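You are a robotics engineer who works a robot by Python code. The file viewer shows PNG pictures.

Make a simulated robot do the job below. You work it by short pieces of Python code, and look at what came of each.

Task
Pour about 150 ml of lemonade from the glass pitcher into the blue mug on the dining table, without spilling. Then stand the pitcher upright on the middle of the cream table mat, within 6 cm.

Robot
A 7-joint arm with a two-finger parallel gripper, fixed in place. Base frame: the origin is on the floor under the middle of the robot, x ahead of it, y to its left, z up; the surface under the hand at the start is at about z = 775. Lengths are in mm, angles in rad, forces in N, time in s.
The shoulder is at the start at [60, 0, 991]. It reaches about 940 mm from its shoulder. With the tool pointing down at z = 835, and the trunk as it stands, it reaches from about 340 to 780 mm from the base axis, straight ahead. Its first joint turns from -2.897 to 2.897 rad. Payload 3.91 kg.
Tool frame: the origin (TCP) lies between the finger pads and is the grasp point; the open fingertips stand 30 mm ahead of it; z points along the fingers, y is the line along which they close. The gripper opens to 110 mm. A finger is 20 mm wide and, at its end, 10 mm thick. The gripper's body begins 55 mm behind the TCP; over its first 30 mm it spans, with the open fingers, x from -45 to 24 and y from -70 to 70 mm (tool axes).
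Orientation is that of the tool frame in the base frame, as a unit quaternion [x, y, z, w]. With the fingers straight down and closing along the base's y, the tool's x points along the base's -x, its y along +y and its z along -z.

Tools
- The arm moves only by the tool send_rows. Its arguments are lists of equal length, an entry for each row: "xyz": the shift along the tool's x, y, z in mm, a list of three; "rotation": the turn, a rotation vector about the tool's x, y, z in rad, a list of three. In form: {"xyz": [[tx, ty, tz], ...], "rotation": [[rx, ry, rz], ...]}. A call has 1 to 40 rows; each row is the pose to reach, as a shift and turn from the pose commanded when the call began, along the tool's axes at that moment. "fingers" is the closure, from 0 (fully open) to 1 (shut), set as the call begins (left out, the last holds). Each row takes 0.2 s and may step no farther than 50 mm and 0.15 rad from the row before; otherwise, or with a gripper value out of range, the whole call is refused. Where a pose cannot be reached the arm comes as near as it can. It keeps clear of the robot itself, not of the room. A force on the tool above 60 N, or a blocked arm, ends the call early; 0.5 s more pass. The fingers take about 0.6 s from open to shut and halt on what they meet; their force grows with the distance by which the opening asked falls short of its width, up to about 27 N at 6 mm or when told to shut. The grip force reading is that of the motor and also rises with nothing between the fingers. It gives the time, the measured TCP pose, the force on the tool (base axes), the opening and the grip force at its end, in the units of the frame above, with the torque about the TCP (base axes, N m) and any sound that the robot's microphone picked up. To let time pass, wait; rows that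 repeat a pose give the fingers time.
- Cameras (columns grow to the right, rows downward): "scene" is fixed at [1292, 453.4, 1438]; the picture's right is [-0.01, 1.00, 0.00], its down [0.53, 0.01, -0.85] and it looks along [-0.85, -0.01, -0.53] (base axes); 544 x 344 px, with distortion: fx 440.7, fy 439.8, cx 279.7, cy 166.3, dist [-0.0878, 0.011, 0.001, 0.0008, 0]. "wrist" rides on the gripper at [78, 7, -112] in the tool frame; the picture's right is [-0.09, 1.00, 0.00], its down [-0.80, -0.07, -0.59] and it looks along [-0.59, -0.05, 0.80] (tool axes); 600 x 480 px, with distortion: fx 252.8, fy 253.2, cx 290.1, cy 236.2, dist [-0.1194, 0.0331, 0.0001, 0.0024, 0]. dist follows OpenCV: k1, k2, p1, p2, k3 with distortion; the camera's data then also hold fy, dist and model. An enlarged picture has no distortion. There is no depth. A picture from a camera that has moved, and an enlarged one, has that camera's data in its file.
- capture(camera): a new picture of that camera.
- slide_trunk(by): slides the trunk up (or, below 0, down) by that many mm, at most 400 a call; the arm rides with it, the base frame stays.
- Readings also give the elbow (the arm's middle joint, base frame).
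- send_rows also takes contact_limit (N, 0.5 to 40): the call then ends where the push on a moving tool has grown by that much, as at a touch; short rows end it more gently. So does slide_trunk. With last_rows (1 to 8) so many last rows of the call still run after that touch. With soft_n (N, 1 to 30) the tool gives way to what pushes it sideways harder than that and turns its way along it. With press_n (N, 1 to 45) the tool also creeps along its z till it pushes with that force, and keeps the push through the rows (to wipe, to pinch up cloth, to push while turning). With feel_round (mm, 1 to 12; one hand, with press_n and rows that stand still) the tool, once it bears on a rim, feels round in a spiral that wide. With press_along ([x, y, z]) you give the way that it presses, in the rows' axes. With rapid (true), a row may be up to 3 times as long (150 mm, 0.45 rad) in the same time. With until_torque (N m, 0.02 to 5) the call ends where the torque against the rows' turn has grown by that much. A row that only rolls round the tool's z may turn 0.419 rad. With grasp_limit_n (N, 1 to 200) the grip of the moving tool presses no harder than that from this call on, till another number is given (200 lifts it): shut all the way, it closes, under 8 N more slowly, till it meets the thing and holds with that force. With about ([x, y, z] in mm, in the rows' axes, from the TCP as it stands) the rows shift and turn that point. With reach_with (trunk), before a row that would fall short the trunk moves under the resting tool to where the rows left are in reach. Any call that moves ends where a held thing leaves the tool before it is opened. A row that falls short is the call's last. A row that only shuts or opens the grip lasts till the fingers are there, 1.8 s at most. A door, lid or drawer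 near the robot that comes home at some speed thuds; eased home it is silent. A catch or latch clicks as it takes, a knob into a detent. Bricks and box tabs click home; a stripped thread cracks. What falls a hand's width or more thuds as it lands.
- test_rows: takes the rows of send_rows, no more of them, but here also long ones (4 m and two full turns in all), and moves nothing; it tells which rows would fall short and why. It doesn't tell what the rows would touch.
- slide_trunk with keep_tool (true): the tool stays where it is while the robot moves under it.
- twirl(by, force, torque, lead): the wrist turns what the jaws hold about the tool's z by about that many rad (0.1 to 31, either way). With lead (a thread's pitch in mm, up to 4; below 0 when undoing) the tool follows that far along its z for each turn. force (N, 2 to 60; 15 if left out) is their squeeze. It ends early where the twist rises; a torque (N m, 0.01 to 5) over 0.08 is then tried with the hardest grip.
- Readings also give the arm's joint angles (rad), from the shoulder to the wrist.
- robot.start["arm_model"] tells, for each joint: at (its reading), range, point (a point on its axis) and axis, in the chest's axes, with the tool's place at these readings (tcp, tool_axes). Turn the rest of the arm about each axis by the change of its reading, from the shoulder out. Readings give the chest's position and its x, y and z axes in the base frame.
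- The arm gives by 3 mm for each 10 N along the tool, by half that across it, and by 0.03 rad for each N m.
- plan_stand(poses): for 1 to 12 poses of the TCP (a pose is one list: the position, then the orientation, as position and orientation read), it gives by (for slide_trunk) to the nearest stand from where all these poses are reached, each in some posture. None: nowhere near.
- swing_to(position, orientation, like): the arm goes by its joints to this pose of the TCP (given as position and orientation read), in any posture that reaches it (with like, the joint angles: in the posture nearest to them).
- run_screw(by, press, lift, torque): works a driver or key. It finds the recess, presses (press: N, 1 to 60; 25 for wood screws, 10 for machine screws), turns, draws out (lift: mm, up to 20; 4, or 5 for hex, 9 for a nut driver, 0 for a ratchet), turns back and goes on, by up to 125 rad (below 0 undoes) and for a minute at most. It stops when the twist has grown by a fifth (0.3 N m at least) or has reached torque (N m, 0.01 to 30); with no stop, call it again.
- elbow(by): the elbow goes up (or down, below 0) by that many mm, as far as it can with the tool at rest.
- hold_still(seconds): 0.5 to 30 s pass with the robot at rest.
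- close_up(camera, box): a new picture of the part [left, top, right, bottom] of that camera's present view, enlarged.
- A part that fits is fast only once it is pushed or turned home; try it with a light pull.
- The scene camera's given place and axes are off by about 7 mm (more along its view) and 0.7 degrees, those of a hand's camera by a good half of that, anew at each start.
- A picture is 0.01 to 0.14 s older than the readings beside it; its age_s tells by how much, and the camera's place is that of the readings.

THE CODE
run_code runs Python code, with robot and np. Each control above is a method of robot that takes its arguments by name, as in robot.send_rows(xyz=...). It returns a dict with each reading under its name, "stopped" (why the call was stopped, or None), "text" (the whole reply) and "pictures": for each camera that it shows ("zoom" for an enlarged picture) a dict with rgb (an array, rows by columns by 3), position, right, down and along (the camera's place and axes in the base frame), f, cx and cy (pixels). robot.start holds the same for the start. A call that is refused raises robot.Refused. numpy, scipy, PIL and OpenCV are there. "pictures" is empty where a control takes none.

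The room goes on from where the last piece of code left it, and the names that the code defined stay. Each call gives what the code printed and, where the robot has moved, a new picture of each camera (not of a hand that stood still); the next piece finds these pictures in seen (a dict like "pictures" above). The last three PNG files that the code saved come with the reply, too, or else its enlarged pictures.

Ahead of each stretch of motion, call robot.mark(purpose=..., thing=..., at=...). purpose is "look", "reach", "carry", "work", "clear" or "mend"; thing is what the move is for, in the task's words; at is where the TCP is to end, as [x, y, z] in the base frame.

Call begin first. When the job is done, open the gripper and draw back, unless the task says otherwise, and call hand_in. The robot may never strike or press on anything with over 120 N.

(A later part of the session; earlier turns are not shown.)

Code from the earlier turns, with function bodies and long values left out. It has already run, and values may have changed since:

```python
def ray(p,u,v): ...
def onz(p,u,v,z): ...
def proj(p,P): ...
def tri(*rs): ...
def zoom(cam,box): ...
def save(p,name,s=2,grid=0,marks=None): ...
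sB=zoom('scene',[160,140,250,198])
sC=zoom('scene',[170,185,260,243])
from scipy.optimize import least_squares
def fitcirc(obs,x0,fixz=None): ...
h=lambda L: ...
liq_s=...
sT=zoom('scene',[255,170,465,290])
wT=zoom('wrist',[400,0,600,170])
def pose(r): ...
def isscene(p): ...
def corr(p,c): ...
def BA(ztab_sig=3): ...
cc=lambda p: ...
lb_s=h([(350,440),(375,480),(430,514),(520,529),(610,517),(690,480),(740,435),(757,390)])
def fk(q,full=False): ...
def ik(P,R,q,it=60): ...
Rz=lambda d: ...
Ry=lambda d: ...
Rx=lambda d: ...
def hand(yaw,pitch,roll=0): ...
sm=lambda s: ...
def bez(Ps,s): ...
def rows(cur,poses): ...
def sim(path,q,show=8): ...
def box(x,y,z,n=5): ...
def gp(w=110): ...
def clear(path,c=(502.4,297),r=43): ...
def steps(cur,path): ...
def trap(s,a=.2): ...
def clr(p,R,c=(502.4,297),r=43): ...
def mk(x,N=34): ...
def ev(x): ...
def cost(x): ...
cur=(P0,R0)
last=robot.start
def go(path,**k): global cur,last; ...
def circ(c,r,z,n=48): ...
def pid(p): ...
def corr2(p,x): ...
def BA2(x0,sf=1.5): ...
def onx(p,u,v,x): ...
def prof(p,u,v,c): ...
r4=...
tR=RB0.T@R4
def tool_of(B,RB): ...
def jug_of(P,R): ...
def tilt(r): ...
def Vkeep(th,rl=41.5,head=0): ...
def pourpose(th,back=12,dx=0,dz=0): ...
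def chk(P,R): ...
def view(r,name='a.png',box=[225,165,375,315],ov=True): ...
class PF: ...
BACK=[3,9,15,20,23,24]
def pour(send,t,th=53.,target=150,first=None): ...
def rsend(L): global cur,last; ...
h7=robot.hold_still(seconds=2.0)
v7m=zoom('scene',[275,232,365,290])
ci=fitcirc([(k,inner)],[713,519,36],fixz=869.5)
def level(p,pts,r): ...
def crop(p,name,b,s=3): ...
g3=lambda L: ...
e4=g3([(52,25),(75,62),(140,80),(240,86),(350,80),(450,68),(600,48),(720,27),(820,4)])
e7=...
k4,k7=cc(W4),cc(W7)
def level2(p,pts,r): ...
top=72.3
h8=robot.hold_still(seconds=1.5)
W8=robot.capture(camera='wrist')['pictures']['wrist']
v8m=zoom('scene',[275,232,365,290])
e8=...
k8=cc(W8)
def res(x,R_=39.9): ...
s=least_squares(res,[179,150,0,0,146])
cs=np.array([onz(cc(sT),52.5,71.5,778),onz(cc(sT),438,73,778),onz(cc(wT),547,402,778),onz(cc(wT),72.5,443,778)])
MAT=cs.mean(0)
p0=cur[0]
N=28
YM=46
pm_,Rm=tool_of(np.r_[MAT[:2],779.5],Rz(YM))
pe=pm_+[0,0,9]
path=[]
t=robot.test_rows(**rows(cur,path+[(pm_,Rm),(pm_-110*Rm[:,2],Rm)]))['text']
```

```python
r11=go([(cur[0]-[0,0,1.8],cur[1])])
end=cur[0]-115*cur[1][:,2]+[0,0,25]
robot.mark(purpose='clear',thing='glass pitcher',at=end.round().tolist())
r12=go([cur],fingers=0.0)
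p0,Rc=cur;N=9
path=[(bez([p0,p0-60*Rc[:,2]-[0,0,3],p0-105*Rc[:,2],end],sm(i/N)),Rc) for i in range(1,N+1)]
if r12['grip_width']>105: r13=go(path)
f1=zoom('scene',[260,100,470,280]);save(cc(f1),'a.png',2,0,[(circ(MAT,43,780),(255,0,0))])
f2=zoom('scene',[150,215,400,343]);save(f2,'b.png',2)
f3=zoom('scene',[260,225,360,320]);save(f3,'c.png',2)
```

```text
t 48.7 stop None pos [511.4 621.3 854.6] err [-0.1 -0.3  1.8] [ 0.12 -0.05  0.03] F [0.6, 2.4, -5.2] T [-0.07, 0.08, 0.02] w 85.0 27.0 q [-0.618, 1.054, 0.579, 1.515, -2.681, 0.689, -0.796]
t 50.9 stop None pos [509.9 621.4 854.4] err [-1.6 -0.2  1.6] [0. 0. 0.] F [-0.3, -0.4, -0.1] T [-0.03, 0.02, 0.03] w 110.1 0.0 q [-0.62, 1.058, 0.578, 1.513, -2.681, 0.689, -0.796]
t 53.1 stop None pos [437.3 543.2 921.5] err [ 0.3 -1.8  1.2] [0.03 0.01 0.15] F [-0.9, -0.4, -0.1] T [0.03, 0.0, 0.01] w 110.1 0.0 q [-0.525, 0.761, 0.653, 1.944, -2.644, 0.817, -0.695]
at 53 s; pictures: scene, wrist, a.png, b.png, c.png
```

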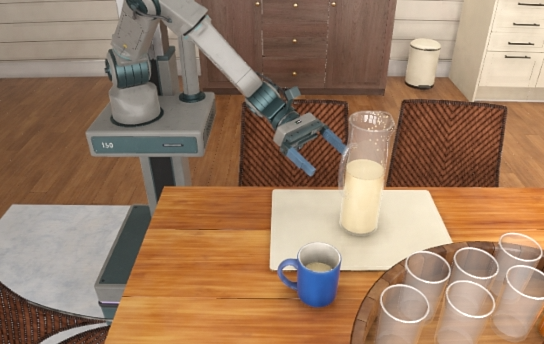

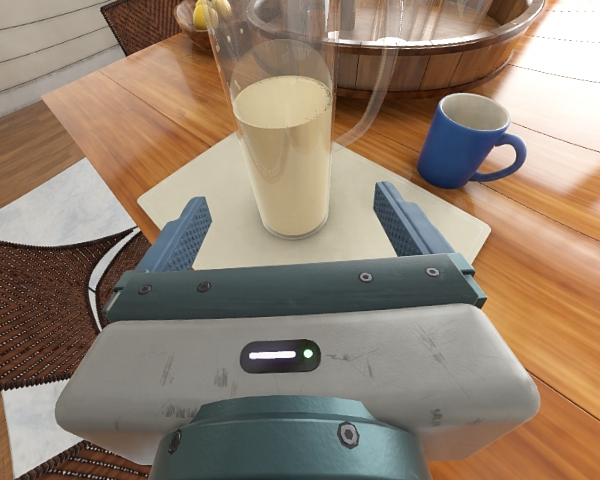

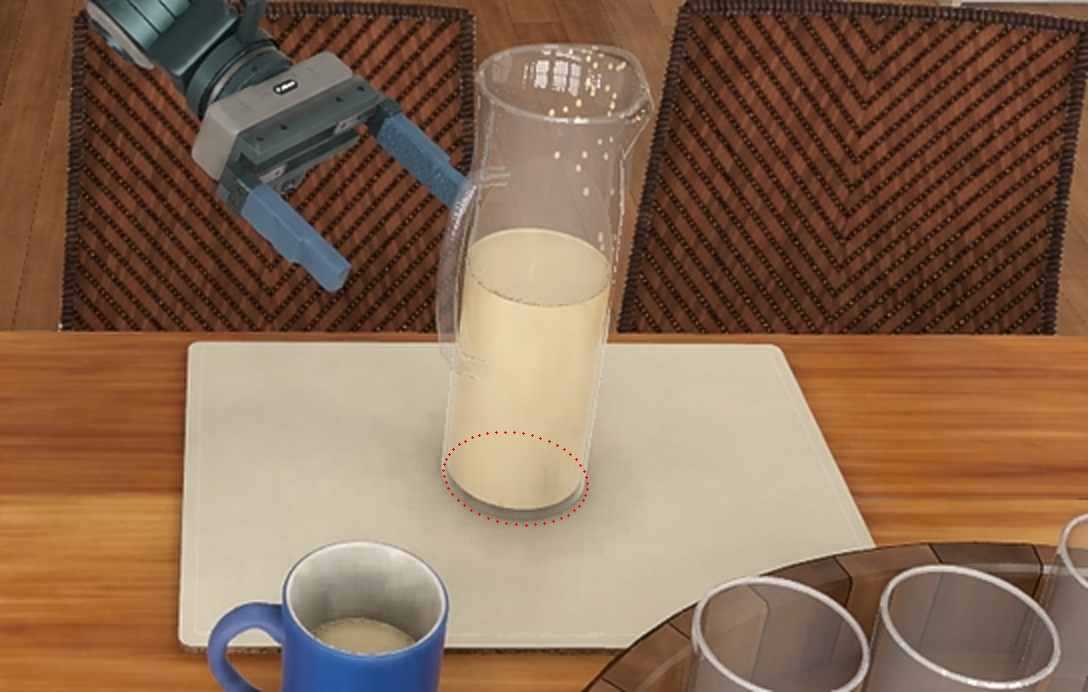

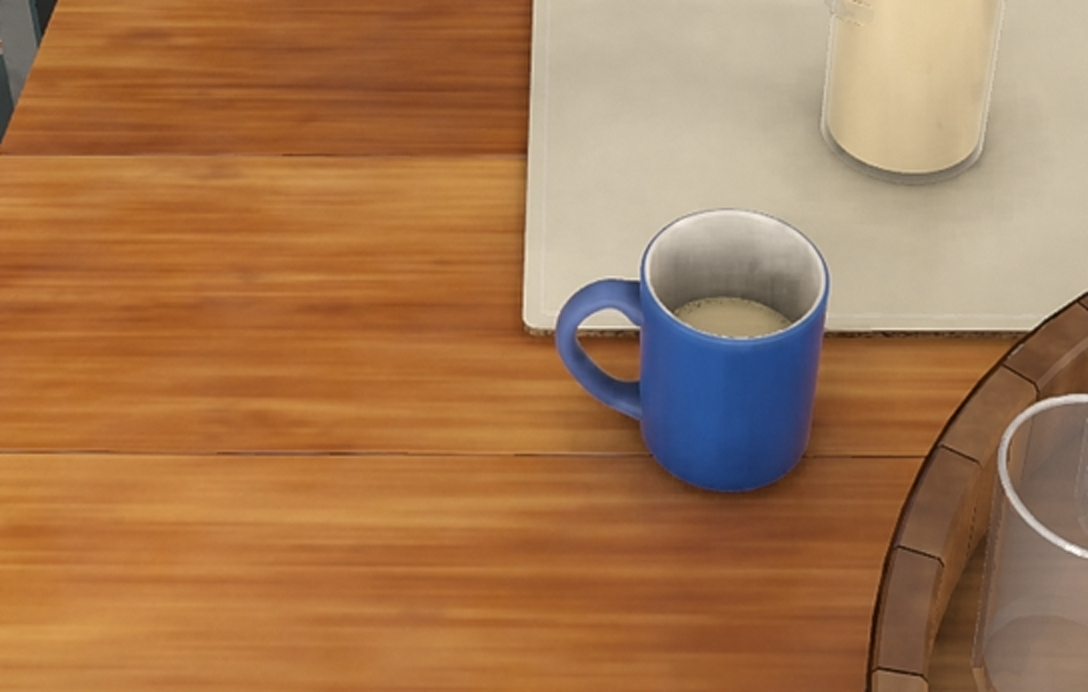

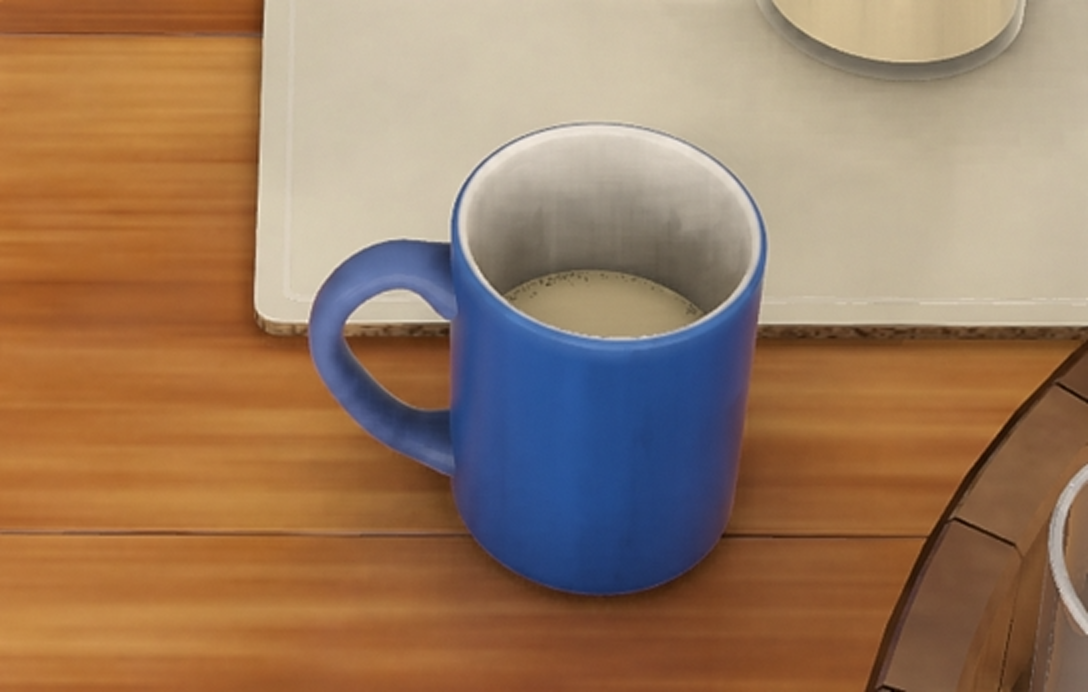

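```python
pts=h([(467,260),(480,240),(505,230),(535,228),(575,237),(600,254),(610,275),(597,296),(555,305),(510,299),(478,281)])
for z in (925,928,931,934): print(z,fitcirc([(cc(f1),pts)],[520,629,40],fixz=z)[0])
lb=h([(449,470),(465,493),(495,506),(525,510),(560,503),(580,485)])
for z in (786,789,792): print(z,fitcirc([(cc(f1),lb)],[520,629,40],fixz=z)[0])
for z in (951,954,957): print(z,fitcirc([(cc(sB),liq_s)],[500,299,40],fixz=z)[0])
for z in (780,783,786): print(z,fitcirc([(cc(sC),lb_s)],[500,299,40],fixz=z)[0])
save(zoom('wrist',[360,70,599,260]),'a.png',2)
```

```text
925 [508.7 629.2  39.9]
928 [513.3 628.2  39.6]
931 [517.9 627.1  39.4]
934 [522.5 626.1  39.1]
786 [517.3 627.9  40.6]
789 [520.9 627.1  40.4]
792 [524.5 626.2  40.2]
951 [494.6 297.9  40. ]
954 [499.6 298.8  39.8]
957 [504.5 299.8  39.5]
780 [497.2 297.6  40.3]
783 [500.9 298.3  40.2]
786 [504.5 299.   40. ]
at 53 s; pictures: a.png
```

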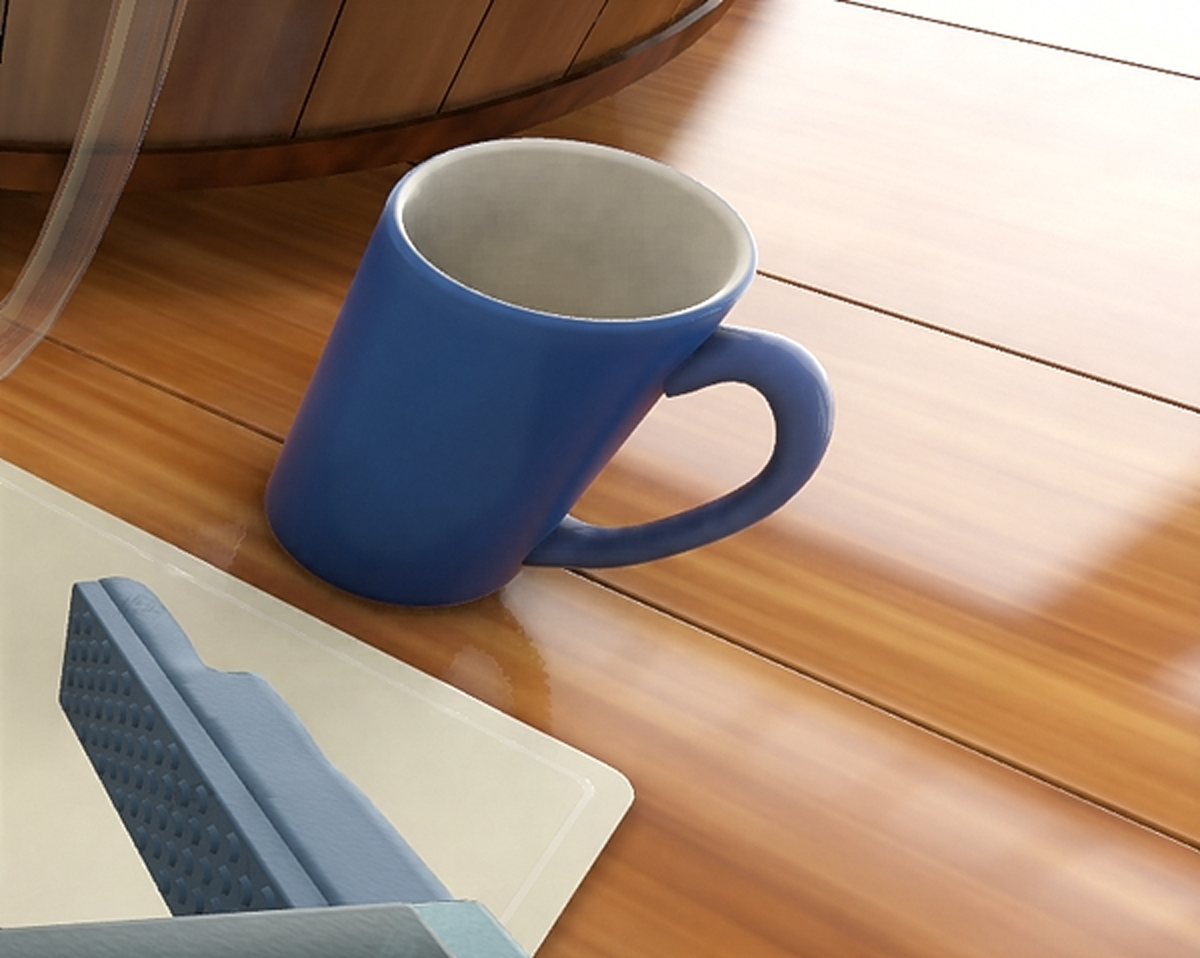

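Request:
hand_in()

```text
Handed in.
```

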